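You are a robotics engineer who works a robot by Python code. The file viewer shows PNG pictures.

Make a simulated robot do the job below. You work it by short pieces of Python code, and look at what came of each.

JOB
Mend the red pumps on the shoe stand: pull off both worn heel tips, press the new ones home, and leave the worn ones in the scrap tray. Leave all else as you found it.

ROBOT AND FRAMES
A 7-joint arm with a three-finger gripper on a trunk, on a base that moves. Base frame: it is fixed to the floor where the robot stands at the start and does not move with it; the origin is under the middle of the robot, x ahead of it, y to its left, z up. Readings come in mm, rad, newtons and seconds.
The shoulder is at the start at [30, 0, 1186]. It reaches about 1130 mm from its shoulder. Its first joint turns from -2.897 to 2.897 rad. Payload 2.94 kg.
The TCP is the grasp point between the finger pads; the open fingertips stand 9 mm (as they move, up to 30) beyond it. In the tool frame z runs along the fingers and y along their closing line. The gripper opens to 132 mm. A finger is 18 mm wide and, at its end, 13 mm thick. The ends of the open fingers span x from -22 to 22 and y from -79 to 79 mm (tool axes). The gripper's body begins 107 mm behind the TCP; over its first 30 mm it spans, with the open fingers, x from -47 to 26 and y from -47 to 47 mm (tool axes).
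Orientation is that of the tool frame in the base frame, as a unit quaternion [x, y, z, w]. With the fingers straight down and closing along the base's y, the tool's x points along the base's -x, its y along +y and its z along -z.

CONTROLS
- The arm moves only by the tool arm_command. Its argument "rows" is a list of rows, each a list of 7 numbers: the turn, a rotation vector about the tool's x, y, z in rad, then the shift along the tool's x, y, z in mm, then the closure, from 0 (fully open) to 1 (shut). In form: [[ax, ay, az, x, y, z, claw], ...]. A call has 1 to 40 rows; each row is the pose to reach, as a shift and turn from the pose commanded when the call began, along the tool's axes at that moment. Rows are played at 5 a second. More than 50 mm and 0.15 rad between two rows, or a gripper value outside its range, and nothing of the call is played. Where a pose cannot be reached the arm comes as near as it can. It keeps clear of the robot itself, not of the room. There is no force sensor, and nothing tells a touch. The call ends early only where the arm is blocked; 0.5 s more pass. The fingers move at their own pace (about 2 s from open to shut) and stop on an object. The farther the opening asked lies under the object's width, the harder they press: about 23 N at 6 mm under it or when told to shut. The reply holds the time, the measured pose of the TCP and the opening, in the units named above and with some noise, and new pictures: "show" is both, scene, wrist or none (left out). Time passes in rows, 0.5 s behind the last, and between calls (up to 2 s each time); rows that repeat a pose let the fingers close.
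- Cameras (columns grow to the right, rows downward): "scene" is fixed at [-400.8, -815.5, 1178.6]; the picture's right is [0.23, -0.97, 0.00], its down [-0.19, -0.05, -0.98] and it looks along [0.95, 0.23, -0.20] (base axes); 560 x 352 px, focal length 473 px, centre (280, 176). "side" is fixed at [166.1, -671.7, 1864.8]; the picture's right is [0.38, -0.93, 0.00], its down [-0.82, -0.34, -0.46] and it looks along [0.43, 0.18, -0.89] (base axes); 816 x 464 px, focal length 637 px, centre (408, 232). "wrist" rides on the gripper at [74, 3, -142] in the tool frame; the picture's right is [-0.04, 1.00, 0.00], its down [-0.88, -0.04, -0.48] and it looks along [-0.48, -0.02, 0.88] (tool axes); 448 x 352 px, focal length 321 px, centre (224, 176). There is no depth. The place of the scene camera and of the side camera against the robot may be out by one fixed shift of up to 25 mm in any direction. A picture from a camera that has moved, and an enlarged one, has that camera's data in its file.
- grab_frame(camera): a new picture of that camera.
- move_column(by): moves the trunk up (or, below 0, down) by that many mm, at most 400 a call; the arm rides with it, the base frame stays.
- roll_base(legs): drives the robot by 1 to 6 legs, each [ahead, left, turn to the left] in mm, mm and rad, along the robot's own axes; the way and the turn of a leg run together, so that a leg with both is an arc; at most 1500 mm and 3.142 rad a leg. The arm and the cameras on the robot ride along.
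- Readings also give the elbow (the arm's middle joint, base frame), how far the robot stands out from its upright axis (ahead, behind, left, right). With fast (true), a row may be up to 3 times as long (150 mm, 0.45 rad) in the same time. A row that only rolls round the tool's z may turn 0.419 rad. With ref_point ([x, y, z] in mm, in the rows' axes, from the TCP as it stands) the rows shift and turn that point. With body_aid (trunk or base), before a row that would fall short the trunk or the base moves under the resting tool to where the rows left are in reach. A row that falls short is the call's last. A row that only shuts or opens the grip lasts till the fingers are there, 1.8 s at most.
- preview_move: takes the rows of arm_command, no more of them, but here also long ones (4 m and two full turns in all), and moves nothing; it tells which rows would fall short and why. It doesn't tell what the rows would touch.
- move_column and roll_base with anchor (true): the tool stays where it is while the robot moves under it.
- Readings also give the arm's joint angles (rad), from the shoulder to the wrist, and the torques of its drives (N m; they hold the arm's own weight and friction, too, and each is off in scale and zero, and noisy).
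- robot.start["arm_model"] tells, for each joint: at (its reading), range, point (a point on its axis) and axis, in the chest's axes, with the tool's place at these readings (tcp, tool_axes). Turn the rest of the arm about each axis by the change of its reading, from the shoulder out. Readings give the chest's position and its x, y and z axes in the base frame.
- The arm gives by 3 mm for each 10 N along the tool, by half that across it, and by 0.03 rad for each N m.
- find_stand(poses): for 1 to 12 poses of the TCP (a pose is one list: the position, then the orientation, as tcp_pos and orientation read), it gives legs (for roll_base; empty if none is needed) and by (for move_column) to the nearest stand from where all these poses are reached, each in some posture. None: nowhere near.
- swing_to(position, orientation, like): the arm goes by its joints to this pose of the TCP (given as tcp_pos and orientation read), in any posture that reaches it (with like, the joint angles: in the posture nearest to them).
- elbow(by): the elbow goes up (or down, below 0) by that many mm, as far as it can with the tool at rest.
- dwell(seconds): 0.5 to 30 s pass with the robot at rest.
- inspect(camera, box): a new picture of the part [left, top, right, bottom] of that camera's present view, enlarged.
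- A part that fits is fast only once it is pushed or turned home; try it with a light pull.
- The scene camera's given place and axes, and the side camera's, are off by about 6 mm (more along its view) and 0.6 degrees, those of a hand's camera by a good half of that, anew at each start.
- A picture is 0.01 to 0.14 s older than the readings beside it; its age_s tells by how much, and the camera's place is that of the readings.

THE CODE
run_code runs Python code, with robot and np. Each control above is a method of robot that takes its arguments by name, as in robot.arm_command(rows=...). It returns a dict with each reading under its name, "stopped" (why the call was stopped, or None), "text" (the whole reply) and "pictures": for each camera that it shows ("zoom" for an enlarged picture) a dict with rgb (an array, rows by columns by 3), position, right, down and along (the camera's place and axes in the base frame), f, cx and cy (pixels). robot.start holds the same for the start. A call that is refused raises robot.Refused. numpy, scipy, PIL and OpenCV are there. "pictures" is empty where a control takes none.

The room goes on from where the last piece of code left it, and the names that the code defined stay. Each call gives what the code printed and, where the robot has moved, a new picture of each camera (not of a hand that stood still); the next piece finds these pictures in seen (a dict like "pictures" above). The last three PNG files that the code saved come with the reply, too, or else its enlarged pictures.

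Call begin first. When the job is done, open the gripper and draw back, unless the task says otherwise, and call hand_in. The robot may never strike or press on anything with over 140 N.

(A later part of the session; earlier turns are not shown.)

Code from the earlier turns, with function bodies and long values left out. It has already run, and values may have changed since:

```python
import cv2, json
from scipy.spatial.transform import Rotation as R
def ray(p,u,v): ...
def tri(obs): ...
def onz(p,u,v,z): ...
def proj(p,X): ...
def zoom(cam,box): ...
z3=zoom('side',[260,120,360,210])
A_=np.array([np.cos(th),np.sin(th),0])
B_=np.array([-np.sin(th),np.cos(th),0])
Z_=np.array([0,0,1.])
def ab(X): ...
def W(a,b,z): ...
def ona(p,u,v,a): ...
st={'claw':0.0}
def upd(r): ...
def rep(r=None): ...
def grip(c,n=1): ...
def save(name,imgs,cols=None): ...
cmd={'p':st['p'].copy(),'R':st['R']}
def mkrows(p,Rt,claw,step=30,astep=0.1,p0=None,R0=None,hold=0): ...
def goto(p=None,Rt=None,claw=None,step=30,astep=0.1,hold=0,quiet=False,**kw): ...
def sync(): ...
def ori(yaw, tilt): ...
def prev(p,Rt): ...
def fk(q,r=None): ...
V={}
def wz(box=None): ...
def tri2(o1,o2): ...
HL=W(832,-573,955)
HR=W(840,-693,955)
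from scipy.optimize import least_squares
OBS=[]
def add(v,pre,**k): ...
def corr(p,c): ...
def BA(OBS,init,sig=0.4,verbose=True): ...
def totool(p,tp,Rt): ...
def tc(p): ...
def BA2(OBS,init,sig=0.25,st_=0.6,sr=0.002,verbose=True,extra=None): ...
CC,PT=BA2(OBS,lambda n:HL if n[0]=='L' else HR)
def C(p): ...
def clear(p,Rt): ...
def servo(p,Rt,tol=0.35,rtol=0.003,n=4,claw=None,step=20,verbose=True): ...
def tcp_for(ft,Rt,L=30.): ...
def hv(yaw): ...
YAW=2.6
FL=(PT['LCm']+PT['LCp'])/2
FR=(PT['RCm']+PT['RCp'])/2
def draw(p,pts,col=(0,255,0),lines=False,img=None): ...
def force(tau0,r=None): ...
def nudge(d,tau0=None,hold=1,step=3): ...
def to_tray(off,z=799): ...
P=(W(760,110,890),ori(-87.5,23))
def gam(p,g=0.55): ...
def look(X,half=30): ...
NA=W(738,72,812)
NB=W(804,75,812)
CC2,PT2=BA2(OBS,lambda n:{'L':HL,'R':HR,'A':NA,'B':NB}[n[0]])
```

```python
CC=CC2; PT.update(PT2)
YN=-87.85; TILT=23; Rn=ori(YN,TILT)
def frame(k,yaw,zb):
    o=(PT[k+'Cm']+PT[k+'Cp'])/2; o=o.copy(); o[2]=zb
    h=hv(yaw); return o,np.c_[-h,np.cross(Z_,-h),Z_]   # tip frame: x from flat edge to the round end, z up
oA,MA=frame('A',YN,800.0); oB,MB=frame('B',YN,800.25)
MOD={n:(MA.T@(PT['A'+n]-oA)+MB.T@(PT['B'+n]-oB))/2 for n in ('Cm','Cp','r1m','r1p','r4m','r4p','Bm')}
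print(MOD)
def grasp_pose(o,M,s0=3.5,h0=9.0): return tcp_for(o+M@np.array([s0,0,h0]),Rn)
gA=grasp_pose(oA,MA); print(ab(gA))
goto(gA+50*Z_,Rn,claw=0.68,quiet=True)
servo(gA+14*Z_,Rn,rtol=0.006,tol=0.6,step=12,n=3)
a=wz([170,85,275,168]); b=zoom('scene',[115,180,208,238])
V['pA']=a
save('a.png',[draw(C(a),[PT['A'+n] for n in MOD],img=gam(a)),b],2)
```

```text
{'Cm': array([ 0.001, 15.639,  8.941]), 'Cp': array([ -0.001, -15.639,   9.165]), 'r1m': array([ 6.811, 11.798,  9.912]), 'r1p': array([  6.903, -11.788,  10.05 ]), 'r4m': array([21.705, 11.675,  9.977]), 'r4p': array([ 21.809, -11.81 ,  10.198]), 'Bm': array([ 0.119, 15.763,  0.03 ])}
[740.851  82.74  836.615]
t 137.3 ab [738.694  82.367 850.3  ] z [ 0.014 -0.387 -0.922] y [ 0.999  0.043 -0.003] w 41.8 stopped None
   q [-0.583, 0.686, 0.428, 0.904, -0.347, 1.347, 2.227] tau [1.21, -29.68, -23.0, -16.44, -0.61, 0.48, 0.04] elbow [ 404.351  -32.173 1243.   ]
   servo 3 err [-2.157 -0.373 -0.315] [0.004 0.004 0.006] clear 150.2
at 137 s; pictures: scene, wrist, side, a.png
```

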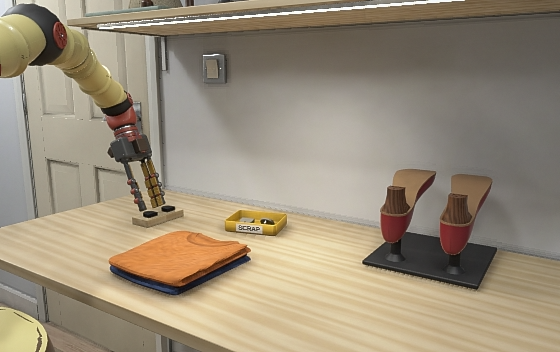

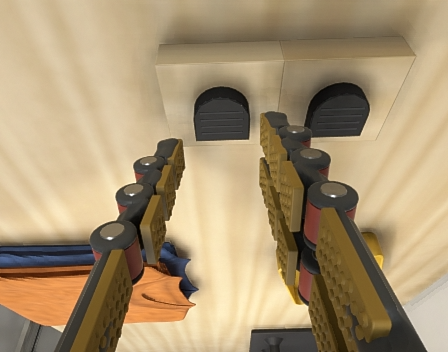

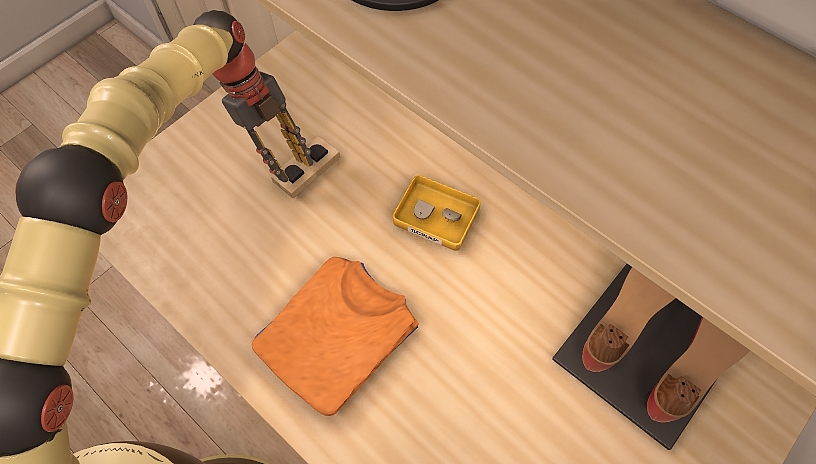

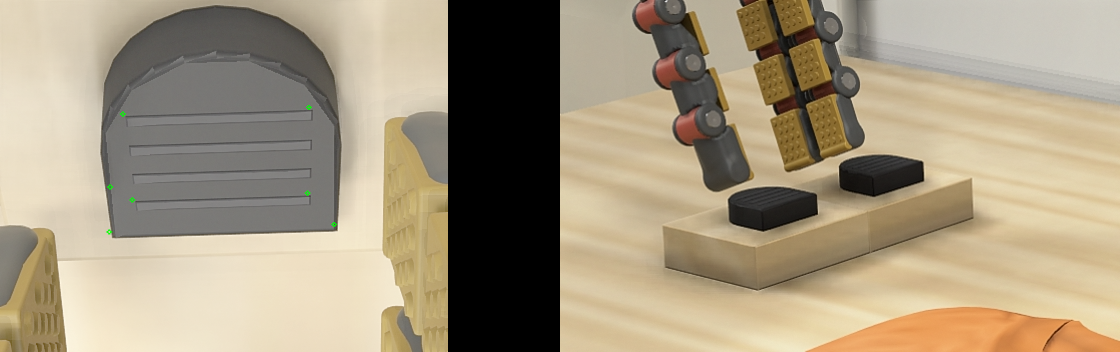

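```python
def rel(d=np.zeros(3),rv=np.zeros(3),n=1,hold=0):
    Ri=st['R'].inv()
    rows=[list(map(float,np.r_[Ri.apply(rv)*k/n,Ri.apply(d)*k/n,st['claw']])) for k in range(1,n+1)]
    r=upd(robot.arm_command(rows=rows+[rows[-1]]*hold))
    if r['stopped']: print('STOPPED',r['stopped'])
    return r
def servo2(p,Rt,tol=0.5,rtol=0.008,n=10,gain=0.5,verbose=True):
    assert clear(p,Rt)>5,clear(p,Rt)
    for i in range(n):
        e=p-st['p']; er=(Rt*st['R'].inv()).as_rotvec()
        if verbose: print('  ',i,ab(-e),ab(-er))
        if np.linalg.norm(e)<tol and np.linalg.norm(er)<rtol: break
        g=1.0 if np.linalg.norm(e)>4 else gain
        rel(e*g,er*gain,n=int(max(1,np.ceil(np.linalg.norm(e)/4))))
    sync(); print('servo2',i,'err',ab(st['p']-p),ab((st['R']*Rt.inv()).as_rotvec()),'clear',clear(st['p'],st['R']))
servo2(gA+12*Z_,Rn)
for i in range(3):
    r=upd(robot.dwell(seconds=0.5)); print(ab(st['p']-gA))
```

```text
   0 [-2.157 -0.373  1.685] [0.004 0.004 0.006]
   1 [-1.971 -0.299  2.385] [0.001 0.003 0.006]
   2 [ 0.203  0.458 -0.115] [-0.005 -0.001 -0.007]
   3 [ 0.386 -1.083 -1.915] [-0.002 -0.005  0.003]
   4 [ 0.74  -0.081  0.585] [ 0.006 -0.001  0.004]
   5 [ 0.611 -0.025  0.485] [ 0.006 -0.001  0.004]
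   6 [ 0.034 -0.47   1.085] [-0.005 -0.005 -0.006]
   7 [ 1.594 -0.602 -1.515] [ 0.001 -0.     0.005]
   8 [-0.742  1.481  0.985] [ 0.001  0.001 -0.006]
   9 [ 0.478 -1.585  0.185] [0.001 0.003 0.004]
servo2 9 err [ 0.515 -1.678  0.285] [0.001 0.003 0.004] clear 151.7
[ 0.515 -1.678 12.285]
[ 0.515 -1.678 12.285]
[ 0.515 -1.678 12.285]
at 143 s; pictures: scene, wrist, side
```

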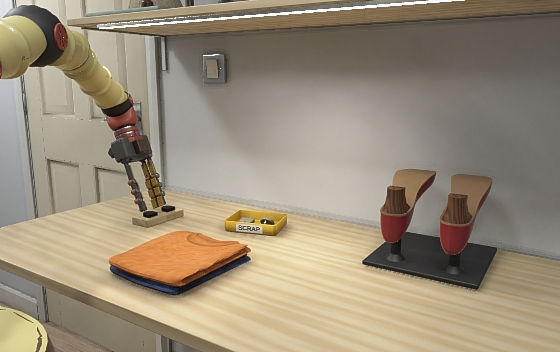

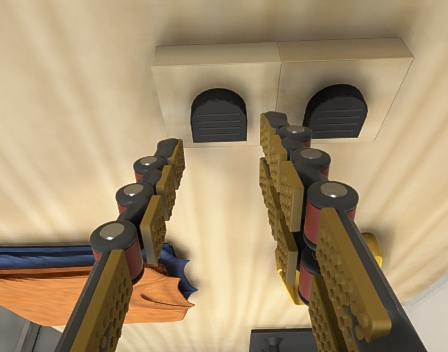

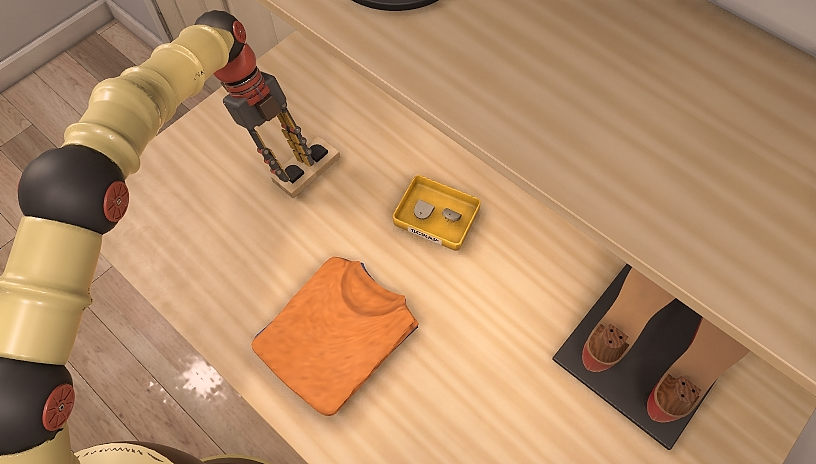

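```python
def gray(p): return cv2.cvtColor(gam(p),cv2.COLOR_RGB2GRAY).astype(np.float32)
def match(ref,box,im):
    t=gray(ref)[box[1]:box[3],box[0]:box[2]]; m=cv2.matchTemplate(gray(im),t,cv2.TM_CCOEFF_NORMED)
    _,mx,_,(x,y)=cv2.minMaxLoc(m)
    def sub(a,b,c): return 0.5*(a-c)/(a-2*b+c)
    dx=sub(*m[y,x-1:x+2]) if 0<x<m.shape[1]-1 else 0; dy=sub(*m[y-1:y+2,x]) if 0<y<m.shape[0]-1 else 0
    return np.array([x+dx-box[0],y+dy-box[1]]),mx
bw=[170,75,275,158]; bs=[115,180,208,238]
w0=wz(bw); s0=zoom('scene',bs); p0=st['p'].copy(); R0=st['R']; Xc=PT['Ar1m']/2+PT['Ar4p']/2
ft0=p0+R0.apply([0,0,20])
cum=np.zeros(3)
for d in [0*Z_,0*Z_,0.5*B_,0.5*B_,0.5*B_,0*Z_,0.5*Z_,0.5*Z_,-0.5*A_,-0.5*A_,0*Z_,-1*Z_]:
    rel(d); cum=cum+d
    w=wz(bw); s=zoom('scene',bs)
    mw,_=match(w0,[90,80,350,300],w); ms,_=match(s0,[110,90,300,175],s)
    ft=st['p']+st['R'].apply([0,0,20])
    print('cmd',ab(cum),'read',ab(st['p']-p0),'| wrist seen',np.round(mw/7,2),'pred',np.round((proj(C(w),Xc)-proj(C(w0),Xc))/7,2),'| scene seen',np.round(ms/2.1,2),'pred',np.round((proj(s,ft)-proj(s,ft0))/2.1,2),st['r']['joint angles'])
```

```text
cmd [0. 0. 0.] read [0. 0. 0.] | wrist seen [ 0.   -0.01] pred [-0.  0.] | scene seen [-0.   -0.01] pred [0. 0.] [-0.583, 0.693, 0.424, 0.897, -0.347, 1.351, 2.227]
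cmd [0. 0. 0.] read [0. 0. 0.] | wrist seen [0. 0.] pred [-0.    0.01] | scene seen [-0. -0.] pred [0. 0.] [-0.583, 0.693, 0.424, 0.897, -0.347, 1.351, 2.227]
cmd [0.  0.5 0. ] read [-1.407  2.454 -1.3  ] | wrist seen [1.28 1.39] pred [0.62 0.95] | scene seen [-0.55  0.6 ] pred [-2.86  1.26] [-0.585, 0.693, 0.426, 0.899, -0.347, 1.349, 2.231]
cmd [0. 1. 0.] read [-1.053  2.917 -1.2  ] | wrist seen [0.85 1.69] pred [0.19 1.23] | scene seen [-1.35  1.07] pred [-2.9  1. ] [-0.585, 0.695, 0.426, 0.897, -0.347, 1.349, 2.231]
cmd [-0.   1.5  0. ] read [-2.723  3.867 -2.   ] | wrist seen [0.94 1.96] pred [0.23 1.65] | scene seen [-2.36  0.2 ] pred [-4.93  2.06] [-0.586, 0.695, 0.424, 0.895, -0.347, 1.353, 2.231]
cmd [-0.   1.5  0. ] read [-2.779  3.737 -2.1  ] | wrist seen [1.07 1.91] pred [0.3  1.62] | scene seen [-2.72 -0.08] pred [-4.88  2.2 ] [-0.586, 0.695, 0.424, 0.895, -0.347, 1.353, 2.231]
cmd [-0.   1.5  0.5] read [-2.779  3.737 -2.2  ] | wrist seen [1.07 1.98] pred [0.36 1.77] | scene seen [-2.64  0.04] pred [-4.87  2.3 ] [-0.586, 0.695, 0.424, 0.895, -0.347, 1.353, 2.231]
cmd [-0.   1.5  1. ] read [-0.999  1.97   0.8  ] | wrist seen [0.02 0.85] pred [-0.56 -0.14] | scene seen [-1.93 -0.97] pred [-2.29 -0.91] [-0.586, 0.696, 0.422, 0.894, -0.347, 1.354, 2.229]
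cmd [-0.5  1.5  1. ] read [-1.165  2.658  0.9  ] | wrist seen [0.63 0.78] pred [ 0.01 -0.19] | scene seen [-1.83 -1.  ] pred [-2.92 -1.09] [-0.586, 0.695, 0.422, 0.895, -0.347, 1.354, 2.229]
cmd [-1.   1.5  1. ] read [-0.7    3.381 -0.2  ] | wrist seen [1.2  0.73] pred [0.21 1.41] | scene seen [-2.05 -0.93] pred [-2.99 -0.19] [-0.586, 0.693, 0.424, 0.897, -0.347, 1.353, 2.229]
cmd [-1.   1.5  1. ] read [-0.737  3.474 -0.1  ] | wrist seen [1.2  0.72] pred [0.24 1.41] | scene seen [-2.35 -0.9 ] pred [-3.09 -0.3 ] [-0.586, 0.693, 0.424, 0.897, -0.347, 1.353, 2.229]
cmd [-1.   1.5  0. ] read [-1.311  4.106  0.4  ] | wrist seen [0.88 1.73] pred [0.38 1.09] | scene seen [-2.28 -0.6 ] pred [-4.05 -0.79] [-0.586, 0.696, 0.422, 0.895, -0.347, 1.353, 2.229]
at 148 s; pictures: scene, wrist, side, 291_zoom.png, 293_zoom.png, 294_zoom.png
```

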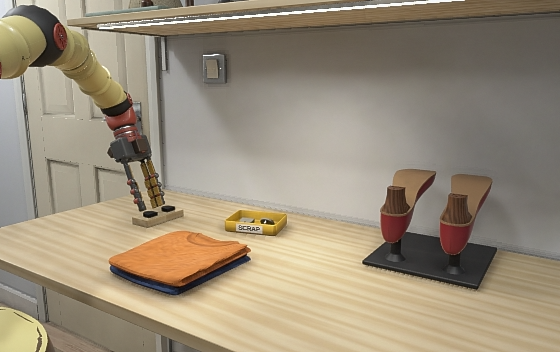

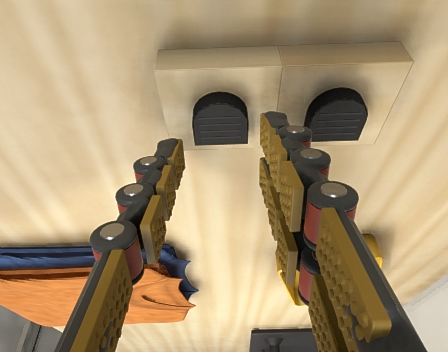

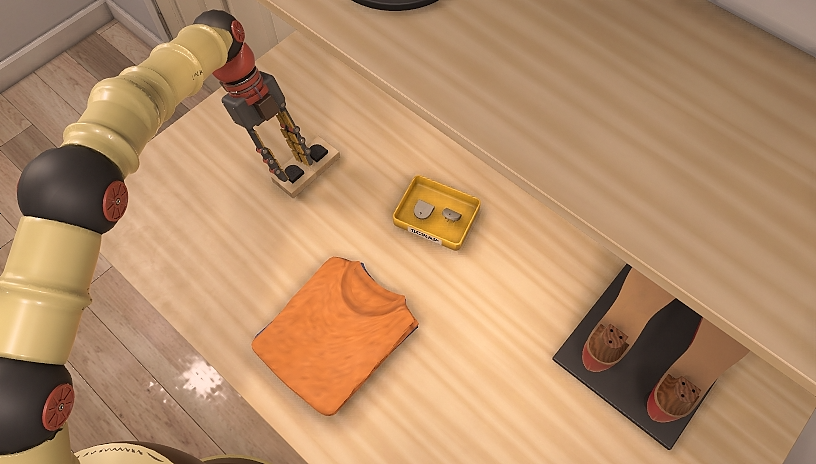

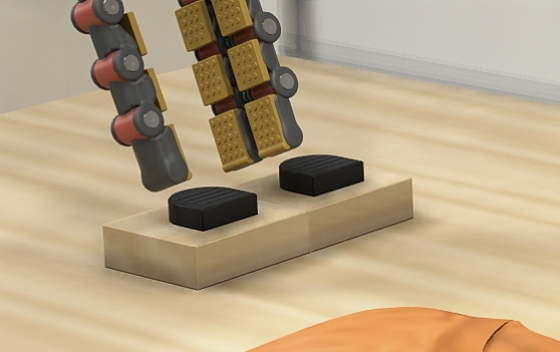

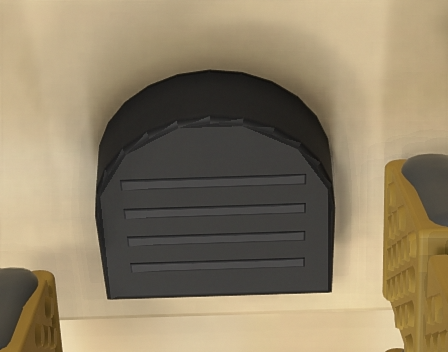

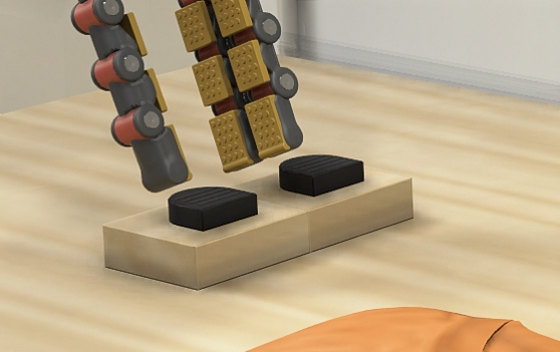

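```python
def est(p,pix,M,Rt=None,free=0.0,model=None):
    # pose of the tip (origin at the bottom of its flat edge) in the tool frame
    model=model or MOD
    Rt=Rt or st['R']; q=corr(tc(p),CC); M0=Rt.inv().as_matrix()@M
    def res(x):
        Mx=R.from_rotvec(x[3:]).as_matrix()@M0
        return np.r_[np.concatenate([proj(q,x[:3]+Mx@model[n])-uv for n,uv in pix.items()])/0.7,x[3:]/max(free,0.004)]
    s=least_squares(res,[0,0,35,0,0,0],x_scale='jac'); Mx=R.from_rotvec(s.x[3:]).as_matrix()@M0
    ft=Mx.T@(np.array([0,0,30.])-s.x[:3])
    print('tip origin in tool',s.x[:3],'rot(deg, tip axes)',np.degrees(M0.T@s.x[3:]),'fingertip centre in tip frame',ft,'rms px',np.sqrt(np.mean(s.fun[:-3]**2))*0.7)
    return s.x[:3],Mx,ft
MOD={'Cm':np.array([0,15.64,9.05]),'Cp':np.array([0,-15.64,9.05]),'r1m':np.array([6.85,11.79,10.0]),'r1p':np.array([6.85,-11.79,10.0]),'r4m':np.array([21.75,11.75,10.05]),'r4p':np.array([21.75,-11.75,10.05])}
_=est(w,dict(Cm=(108,298),Cp=(332,292),r1m=(131,268),r1p=(304,262),r4m=(121,186),r4p=(305,179)),MA)
print(ab(MA[:,0]),ab(MA[:,1]))
```

```text
tip origin in tool [ 3.123 -0.454 51.048] rot(deg, tip axes) [-0.118 -0.131 -0.017] fingertip centre in tip frame [ 5.381 -0.527 20.585] rms px 0.4869205339395954
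[-0.038  0.999 -0.   ] [-0.999 -0.038  0.   ]
at 148 s; pictures: none, as the robot has not moved
```

```python
bw=[170,100,275,183]
rel(MA@np.array([-1.9,0.5,-8.0]),n=3,hold=1)
s0=zoom('scene',bs); tau0=np.array(st['r']['joint torques']); w0=wz(bw)
for k in range(3):
    rel(-1.0*Z_,hold=1); s=zoom('scene',bs); w=wz(bw)
    ms,mx=match(s0,[110,110,180,190],s); mw,_=match(w0,[130,100,310,250],w)
    print(k,'read',ab(st['p']-gA),'scene',ms/2.1,mx,'wrist',mw/7,'F',force(tau0))
save('a.png',[gam(w),s],2)
```

```text
0 read [-0.634 -0.413  2.585] scene [0.099 0.549] 0.9946690201759338 wrist [0.344 0.863] F [-0.985 -0.057  0.781]
1 read [-1.173 -0.412  2.485] scene [-0.287  1.035] 0.9883970618247986 wrist [2.106 0.859] F [-1.231 -0.256  0.705]
2 read [-1.415 -0.616 -0.115] scene [-0.465  2.46 ] 0.9959520101547241 wrist [2.423 2.288] F [-1.034 -0.072  0.565]
at 151 s; pictures: scene, wrist, side, a.png
```

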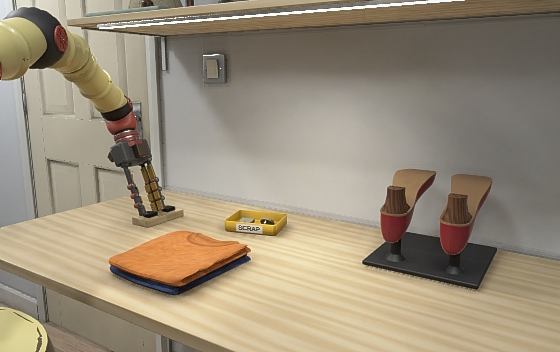

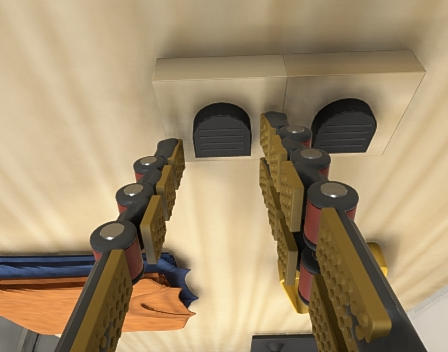

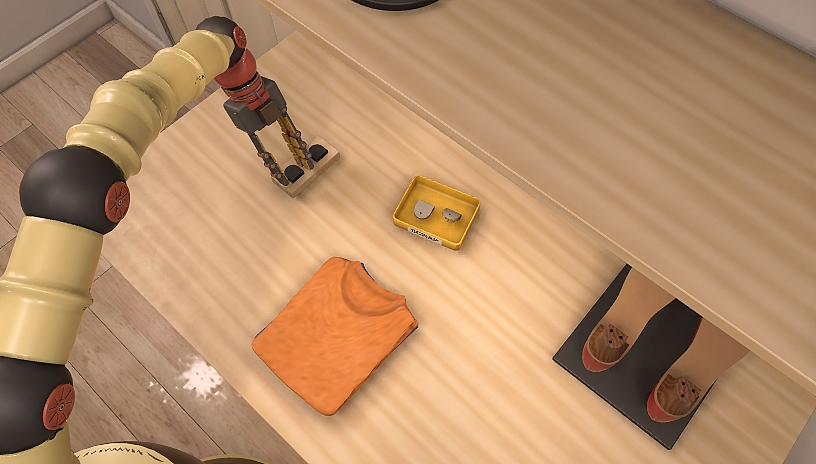

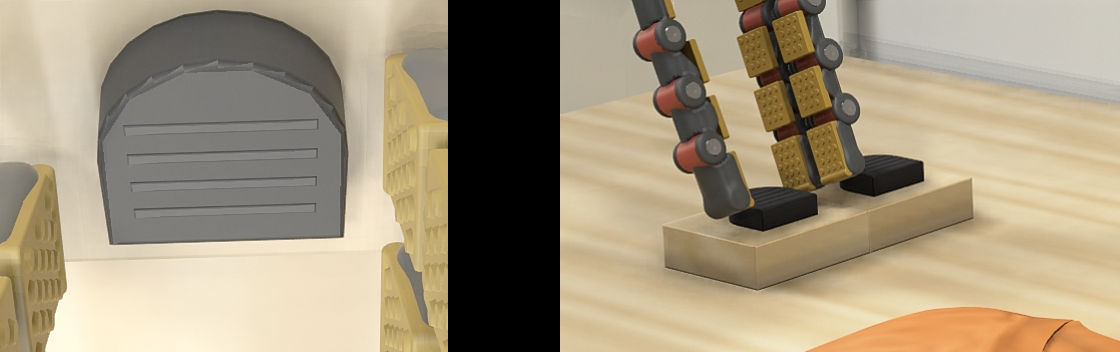

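```python
pix0=dict(Cm=(110,244),Cp=(344,237),r1m=(135,214),r1p=(315,208),r4m=(124,131),r4p=(317,124))
_=est(w,pix0,MA); wref=w
for k in range(3):
    rel(-0.8*Z_+(-0.4*A_*-1 if k==0 else 0),hold=1); s=zoom('scene',bs); w=wz(bw)
    ms,mx=match(s0,[110,110,180,190],s); mw,_=match(wref,[130,100,310,260],w)
    print(k,'read',ab(st['p']-gA),'scene',ms/2.1,mx,'wrist',mw/7,'F',force(tau0))
save('a.png',[gam(w),s],2)
```

```text
tip origin in tool [ 0.167  0.417 40.302] rot(deg, tip axes) [-0.082 -0.047  0.001] fingertip centre in tip frame [3.87  0.394 9.55 ] rms px 0.4343554210774387
0 read [-2.248  0.667 -0.415] scene [-0.34  2.87] 0.9924927949905396 wrist [-0.895  1.134] F [-0.902  0.377  0.798]
1 read [-2.285  0.76  -0.215] scene [-0.379  3.436] 0.991204559803009 wrist [-0.657  1.137] F [-1.159 -0.314  0.615]
2 read [-2.025  0.648 -0.815] scene [0.01  4.047] 0.9888292551040649 wrist [0.821 1.292] F [-0.423 -0.86  -1.517]
at 153 s; pictures: scene, wrist, side, a.png
```

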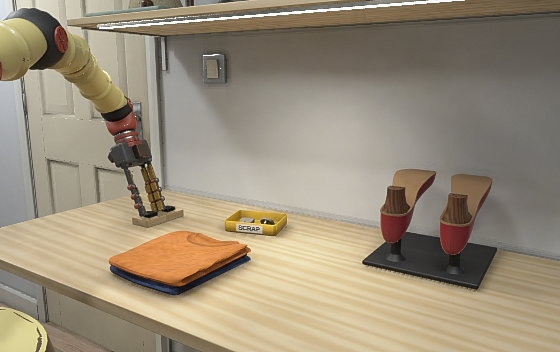

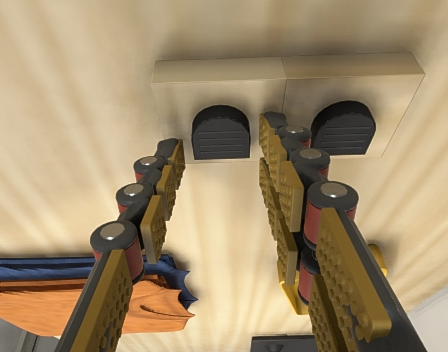

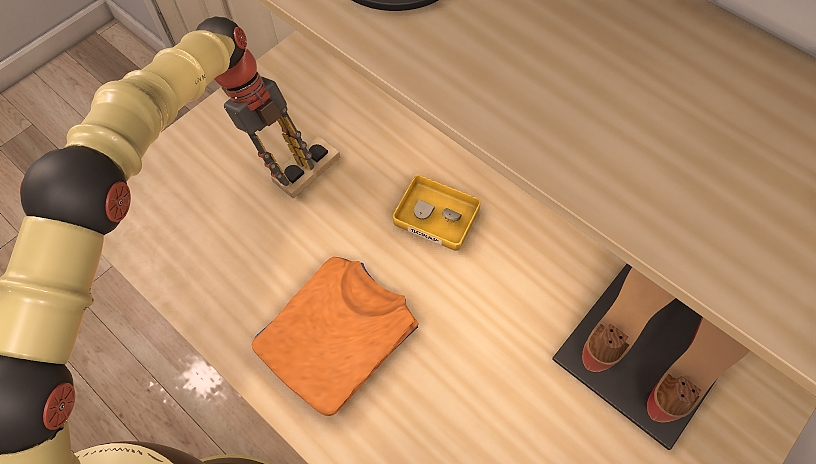

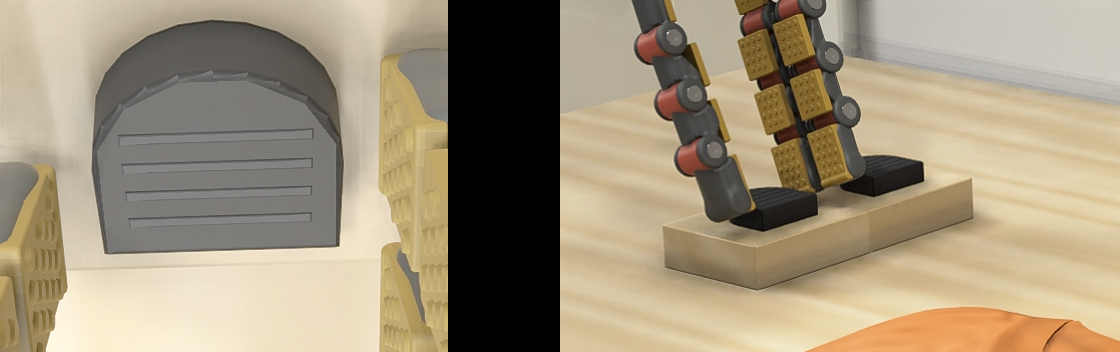

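```python
rel(0.5*Z_-0.3*A_,hold=1); print(force(tau0))
r=grip(0.83,4); rep(); print(force(tau0))
w=wz(bw); s=zoom('scene',bs)
save('a.png',[gam(w),s],2)
```

```text
[-2.246 -0.584 -1.212]
t 154.7 ab [738.511  83.909 835.8  ] z [ 0.012 -0.39  -0.921] y [ 0.999  0.035 -0.001] w 32.1 stopped None
   q [-0.585, 0.7, 0.435, 0.901, -0.347, 1.333, 2.244] tau [0.67, -30.14, -22.69, -15.84, -0.54, 0.4, 0.01] elbow [ 403.722  -30.593 1237.2  ]
[-1.665 -0.431  1.018]
at 155 s; pictures: scene, wrist, side, a.png
```

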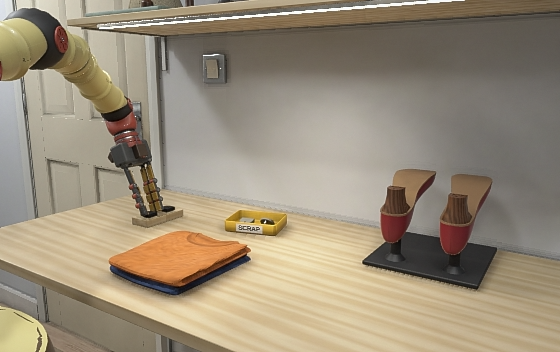

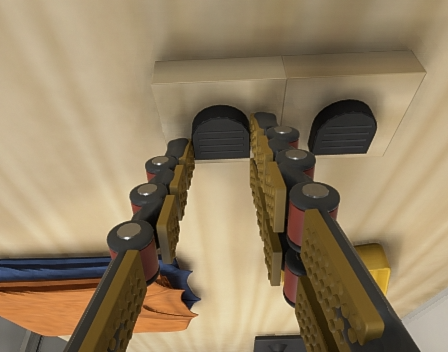

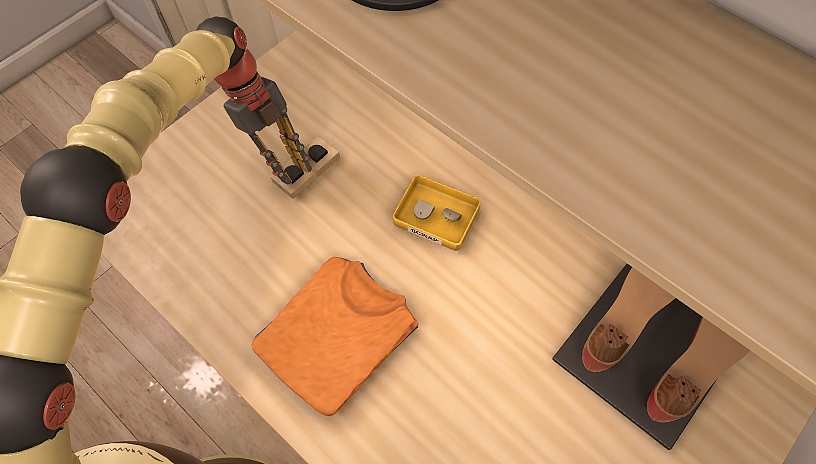

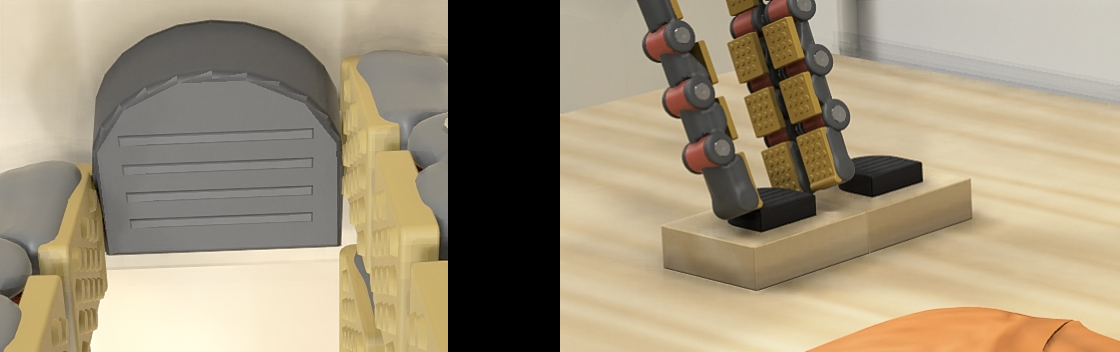

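```python
wA0=w; ims=[]
for d in (3,4,7):
    rel(d*Z_,n=2,hold=1); w=wz(bw); s=zoom('scene',bs); ims+=[gam(w),s]
    print(st['r']['width'],force(tau0),match(wA0,[110,60,335,260],w))
save('a.png',ims,2)
```

```text
32.1 [-1.744 -0.75   0.898] (array([0.086, 0.068], dtype=float32), 0.9914754629135132)
32.1 [-0.704 -0.083  0.134] (array([ 0.001, -0.018], dtype=float32), 0.9853596091270447)
32.1 [-0.783  0.269  0.336] (array([-0.009, -0.011], dtype=float32), 0.987436830997467)
at 157 s; pictures: scene, wrist, side, a.png
```

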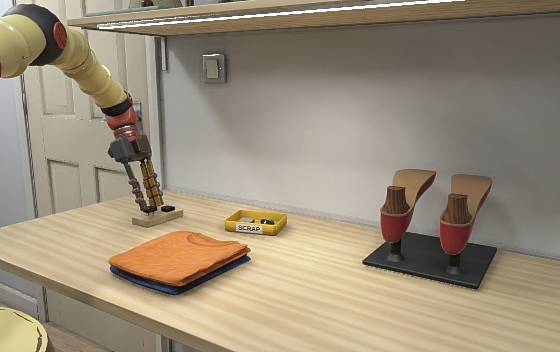

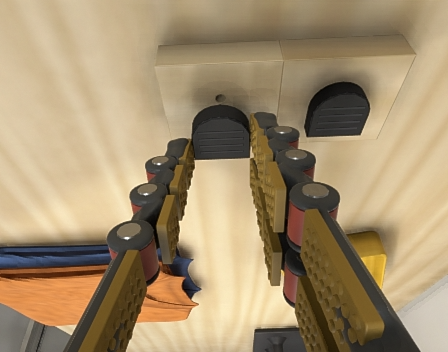

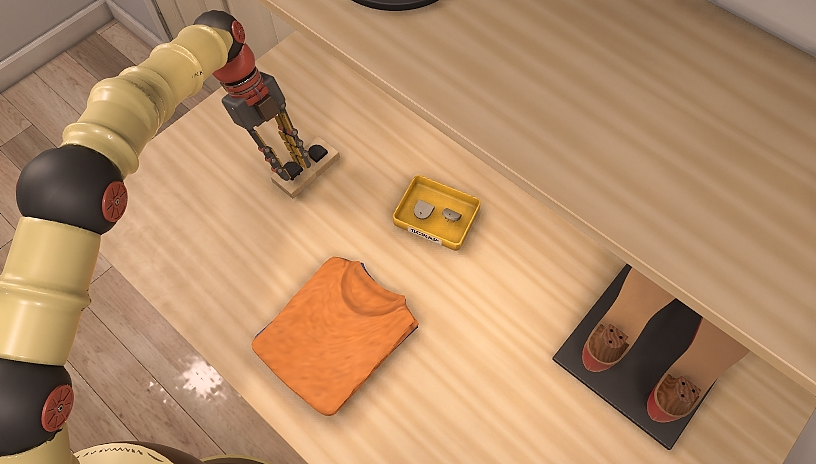

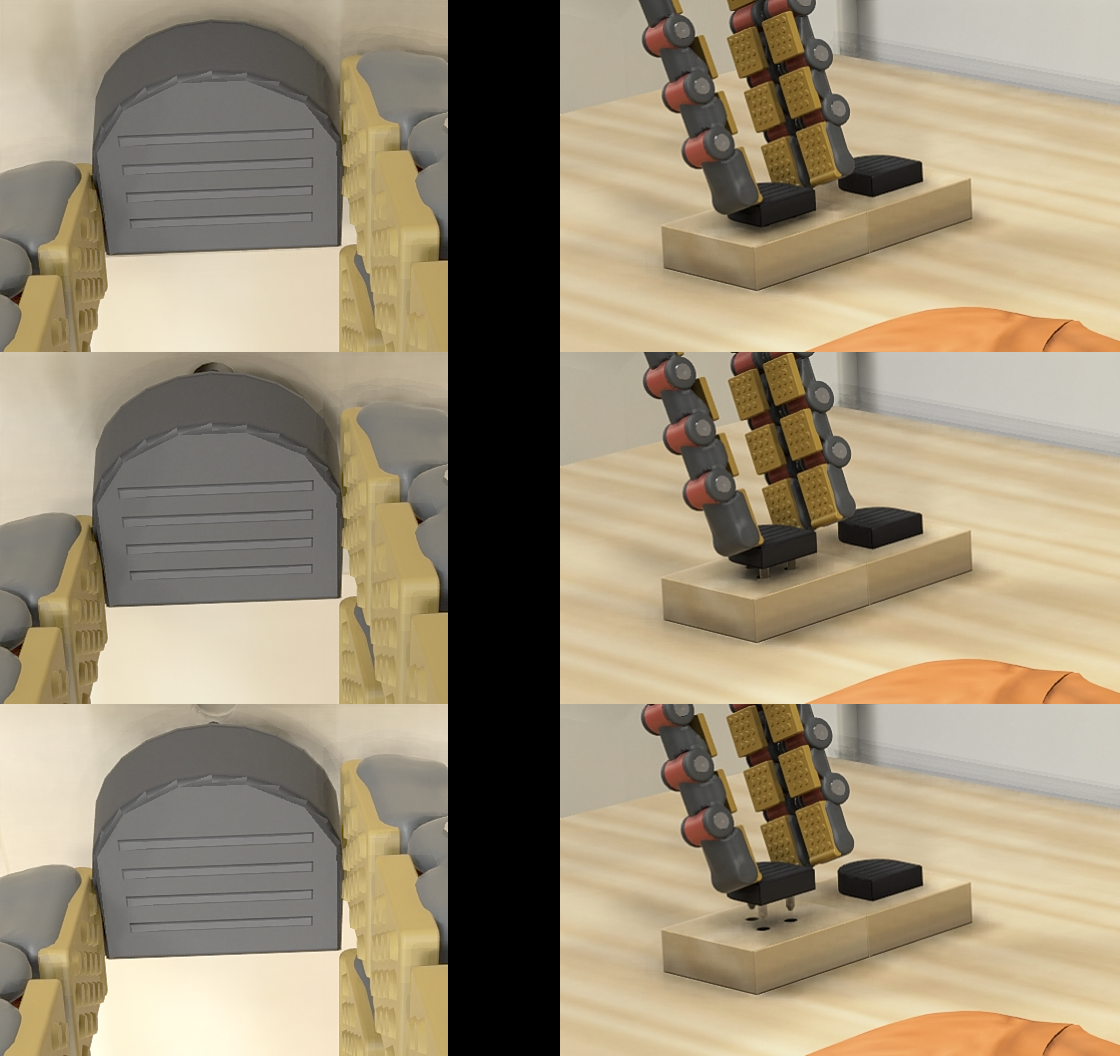

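```python
to,tM,ft=est(w,dict(Cm=(107,254),Cp=(341,246),r1m=(131,224),r1p=(312,217),r4m=(119,141),r4p=(313,133)),MA)
h=C(V['h2L'])
HP={n:onz(h,*uv,950.0) for n,uv in dict(rear=(190,140),fm=(133,229),fp=(262,223),cm=(76,270),cp=(326,261),apex=(190,94)).items()}
oL=(HP['cm']+HP['cp'])/2; ML=np.c_[-hv(YAW),np.cross(Z_,-hv(YAW)),Z_]
print(ab(oL),ab(FL)); print({n:ML.T@(v-oL) for n,v in HP.items()})
RI=R.from_matrix(ML@tM.T); print('insert ori err vs ori()',ab((RI*ori(YAW,TILT).inv()).as_rotvec()))
RI=ori(YAW,TILT)
def ins_pose(o,h): return o+h*Z_-RI.apply(to)
for o in (FL,FR): print([clear(ins_pose(o,h),RI) for h in (0,10,13,16)])
sync(); goto(cmd['p']+50*Z_,quiet=True,step=15)
goto(W(730,-20,960),ori(-30,23),quiet=True,step=25,astep=0.08)
goto(W(740,-400,1010),RI,quiet=True,step=25)
goto(ins_pose(FL,18)-50*hv(YAW),RI,step=20,hold=2)
w=wz(bw); print(match(wA0,[110,60,335,260],w))
```

```text
tip origin in tool [-0.603 -0.001 39.037] rot(deg, tip axes) [-0.087  0.043 -0.127] fingertip centre in tip frame [ 4.076 -0.057  8.088] rms px 0.2909170958857881
[ 844.602 -566.537  950.   ] [ 847.162 -566.018  950.   ]
{'rear': array([23.315,  0.046,  0.   ]), 'fm': array([7.727, 7.888, 0.   ]), 'fp': array([ 7.782, -7.847,  0.   ]), 'cm': array([ 0.199, 15.64 ,  0.   ]), 'cp': array([ -0.199, -15.64 ,   0.   ]), 'apex': array([30.943, -0.387,  0.   ])}
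insert ori err vs ori() [-0.005  0.001 -0.004]
[np.float64(20.9), np.float64(12.1), np.float64(9.5), np.float64(6.6)]
[np.float64(19.0), np.float64(9.8), np.float64(7.1), np.float64(4.4)]
t 168.0 ab [ 784.319 -568.595 1004.5  ] z [ 0.393  0.017 -0.919] y [-0.048  0.999 -0.002] w 32.1 stopped None
   q [0.536, 0.356, 0.398, 1.157, 0.278, 0.902, -0.724] tau [0.67, -24.72, -22.43, -18.38, 0.53, -0.89, 0.02] elbow [ 324.992 -363.926 1352.2  ]
   err [2.897 0.407 0.801] rot [-0.002 -0.003  0.003]
(array([-0.374, -0.327], dtype=float32), 0.725165843963623)
at 168 s; pictures: scene, wrist, side, 338_zoom.png
```

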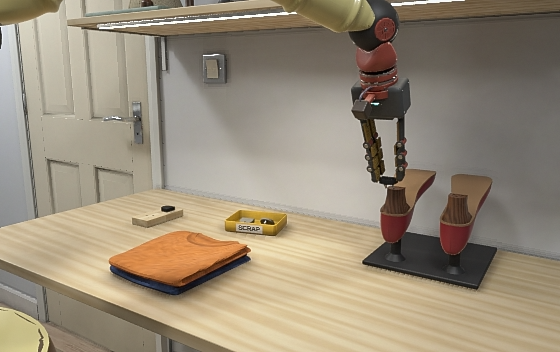

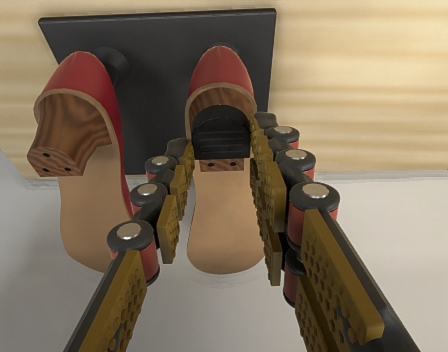

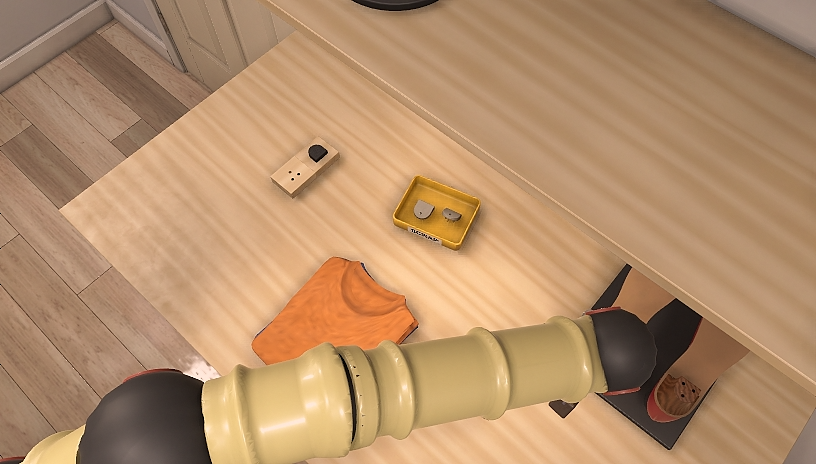

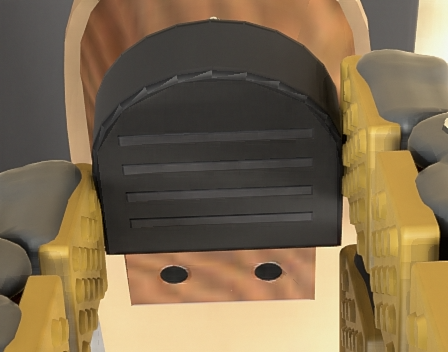

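```python
oL=FL-1.3*hv(YAW)-0.5*B_
goto(ins_pose(oL,14.5),RI,step=8,hold=2); print(clear(st['p'],st['R']))
bsL=[372,168,420,198]
def up(p,k=2):
    im=gam(p,0.6); return cv2.resize(im,None,fx=k,fy=k,interpolation=cv2.INTER_CUBIC)
bw2=[185,78,260,137]
w=wz(bw2); s=zoom('scene',bsL); print(s['f'],w['f'])
save('a.png',[gam(w,0.6),gam(s,0.6)],2)
```

```text
t 169.9 ab [ 830.97  -566.283 1000.4  ] z [ 0.393  0.017 -0.919] y [-0.048  0.999 -0.002] w 32.1 stopped None
   q [0.497, 0.482, 0.344, 1.028, 0.253, 0.948, -0.663] tau [1.15, -27.45, -22.55, -18.32, 0.56, -1.11, 0.02] elbow [ 363.49  -372.499 1325.4  ]
   err [0.898 1.01  0.201] rot [-0.002 -0.003  0.003]
8.4
5516.2 1913.8
at 170 s; pictures: scene, wrist, side, a.png
```

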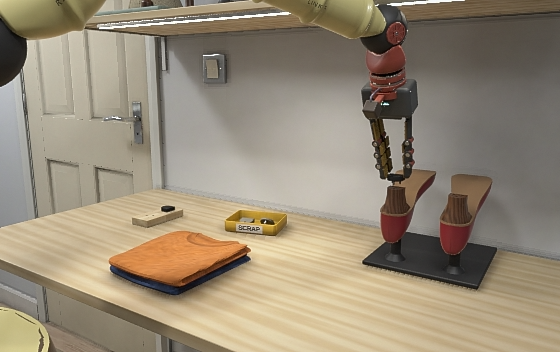

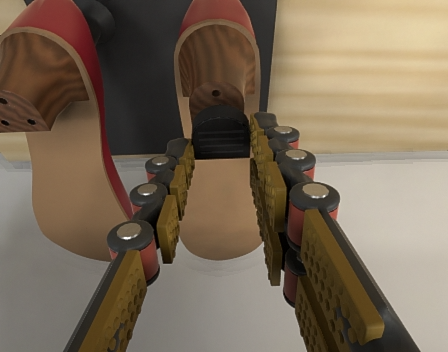

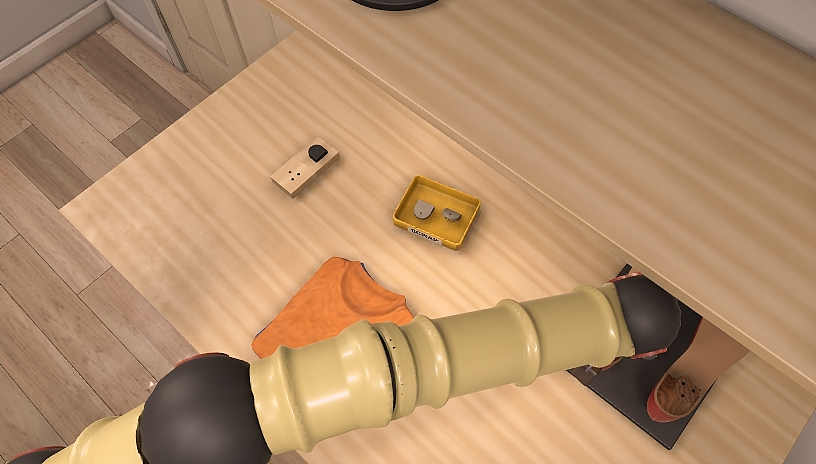

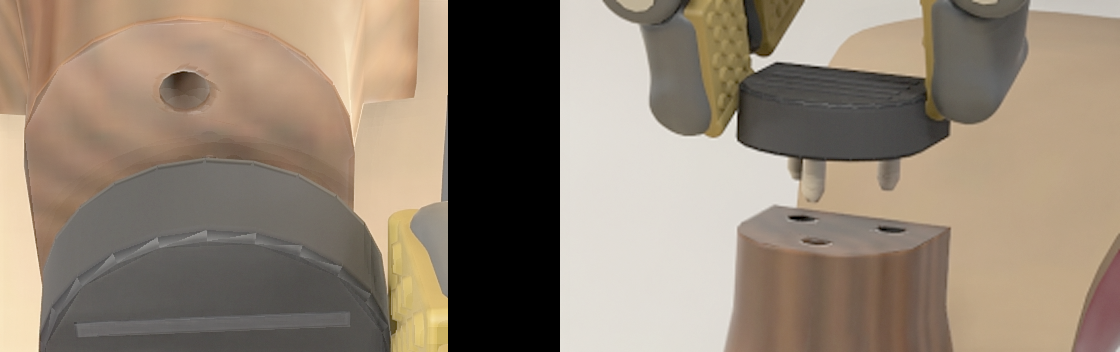

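```python
def offset(w,hole_w,s,dpix,o,pin_w=None,Lp=9.0):
    # dpix: pin end minus hole in the scene picture; returns pin end minus hole in base axes
    q=corr(tc(w),CC); pin=to+tM@np.array([23.4,0,-Lp]); Ri=st['R'].inv()
    H=o+ML@np.array([23.4,0,0])
    def res(d):
        return np.r_[(proj(q,pin-Ri.apply(d))-hole_w)/q['f']*180,(proj(s,H+d)-proj(s,H)-dpix)/s['f']*1000]
    r=least_squares(res,[0,0,5.]); print('pin-hole (a,b,z)',ab(r.x),'res',r.fun,'pin in wrist pic',proj(q,pin)); return r.x
d=offset(w,(184,89),s,(-3,-39.5),oL)
```

```text
pin-hole (a,b,z) [3.983 2.364 5.916] res [-0.04   0.023  0.043 -0.013] pin in wrist pic [209.903 165.479]
at 170 s; pictures: none, as the robot has not moved
```

```python
rel(W(-3.9,-2.3,-2.0),n=2,hold=2)
w=wz(bw2); s=zoom('scene',bsL); rep()
save('a.png',[gam(w,0.6),gam(s,0.6)],2)
```

```text
t 170.7 ab [ 828.423 -567.727  998.2  ] z [ 0.393  0.017 -0.919] y [-0.048  0.999 -0.002] w 32.1 stopped None
   q [0.503, 0.476, 0.349, 1.037, 0.257, 0.941, -0.672] tau [0.15, -27.24, -23.13, -18.47, 0.45, -0.89, 0.05] elbow [ 363.916 -372.76  1327.6  ]
at 171 s; pictures: scene, wrist, side, a.png
```

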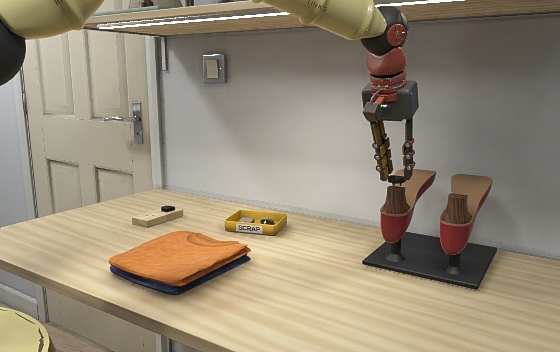

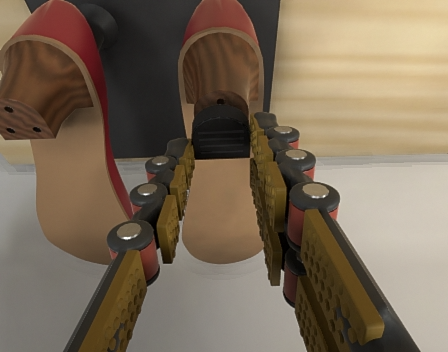

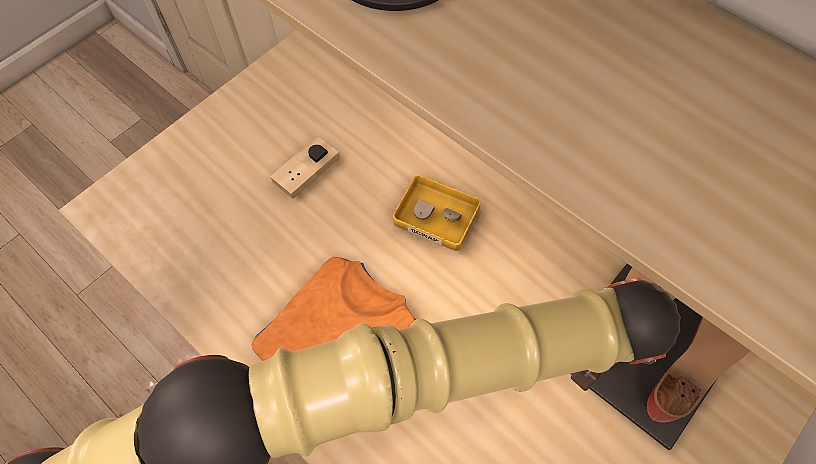

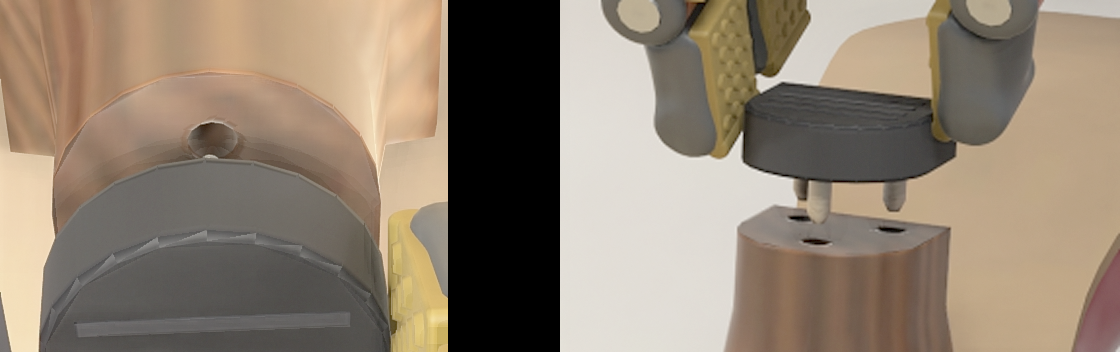

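```python
d=offset(w,(211,140),s,(3.5,-18.5),oL)
rel(-d*np.array([1,1,0])-2.0*Z_,n=2,hold=2)
w=wz(bw2); s=zoom('scene',bsL); rep(); tau0=np.array(st['r']['joint torques'])
save('a.png',[gam(w,0.6),gam(s,0.6)],2)
```

```text
pin-hole (a,b,z) [ 0.398 -0.218  3.209] res [ 0.088 -0.052 -0.093  0.028] pin in wrist pic [209.903 165.479]
t 171.7 ab [ 828.365 -568.933  997.3  ] z [ 0.393  0.017 -0.919] y [-0.048  0.999 -0.002] w 32.1 stopped None
   q [0.504, 0.475, 0.351, 1.038, 0.257, 0.937, -0.674] tau [0.23, -27.67, -22.89, -18.23, 0.43, -1.1, 0.03] elbow [ 360.76  -372.401 1329.2  ]
at 172 s; pictures: scene, wrist, side, a.png
```

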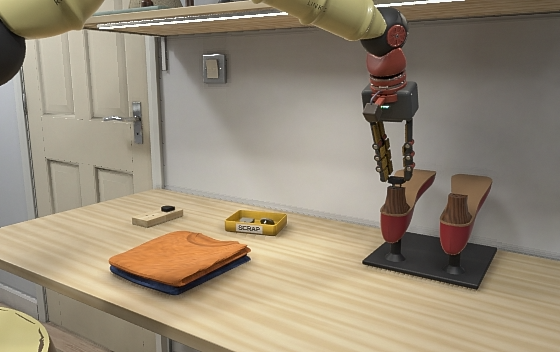

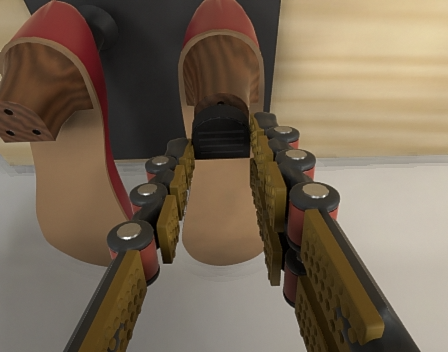

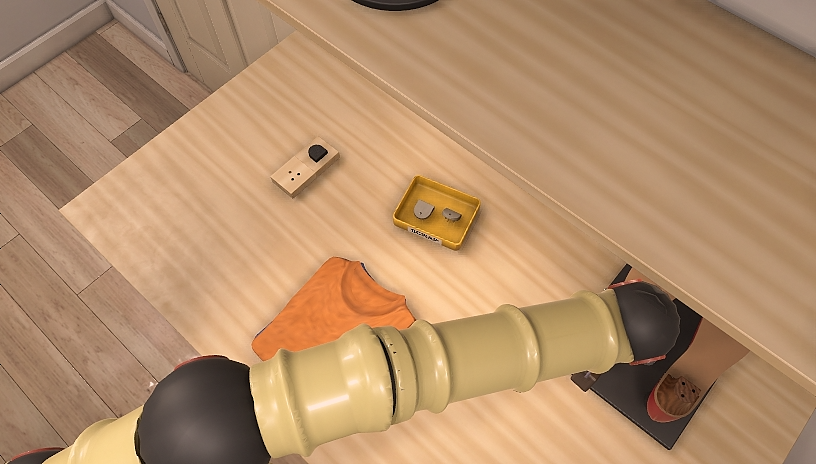

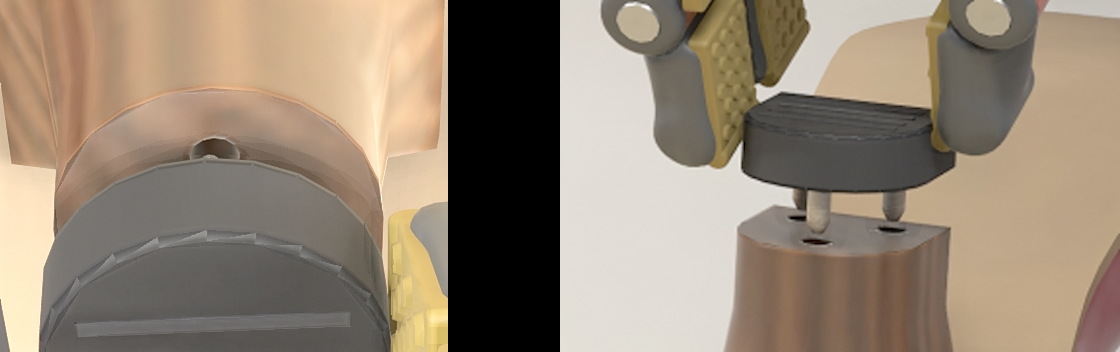

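```python
ims=[]
for d in (W(0,0.4,-1.5),-2*Z_,-2*Z_):
    rel(d,hold=2); w=wz(bw); s=zoom('scene',bsL); ims+=[gam(w,0.6),gam(s,0.6)]
    f=force(tau0); print(ab(st['p']),st['r']['width'],f,match(wA0,[110,60,335,260],w))
    if abs(f[2])>5: break
save('a.png',ims,2)
```

```text
[ 827.383 -567.818  996.2  ] 32.1 [-0.496 -0.316  0.219] (array([ 0.201, -0.545], dtype=float32), 0.7067740559577942)
[ 828.032 -568.636  995.2  ] 32.1 [-3.294 -0.361 -1.203] (array([-0.857,  0.939], dtype=float32), 0.7061212062835693)
[ 827.885 -567.726  994.1  ] 32.1 [-4.619 -0.21  -2.702] (array([-0.868,  0.957], dtype=float32), 0.7054523229598999)
at 174 s; pictures: scene, wrist, side, a.png
```

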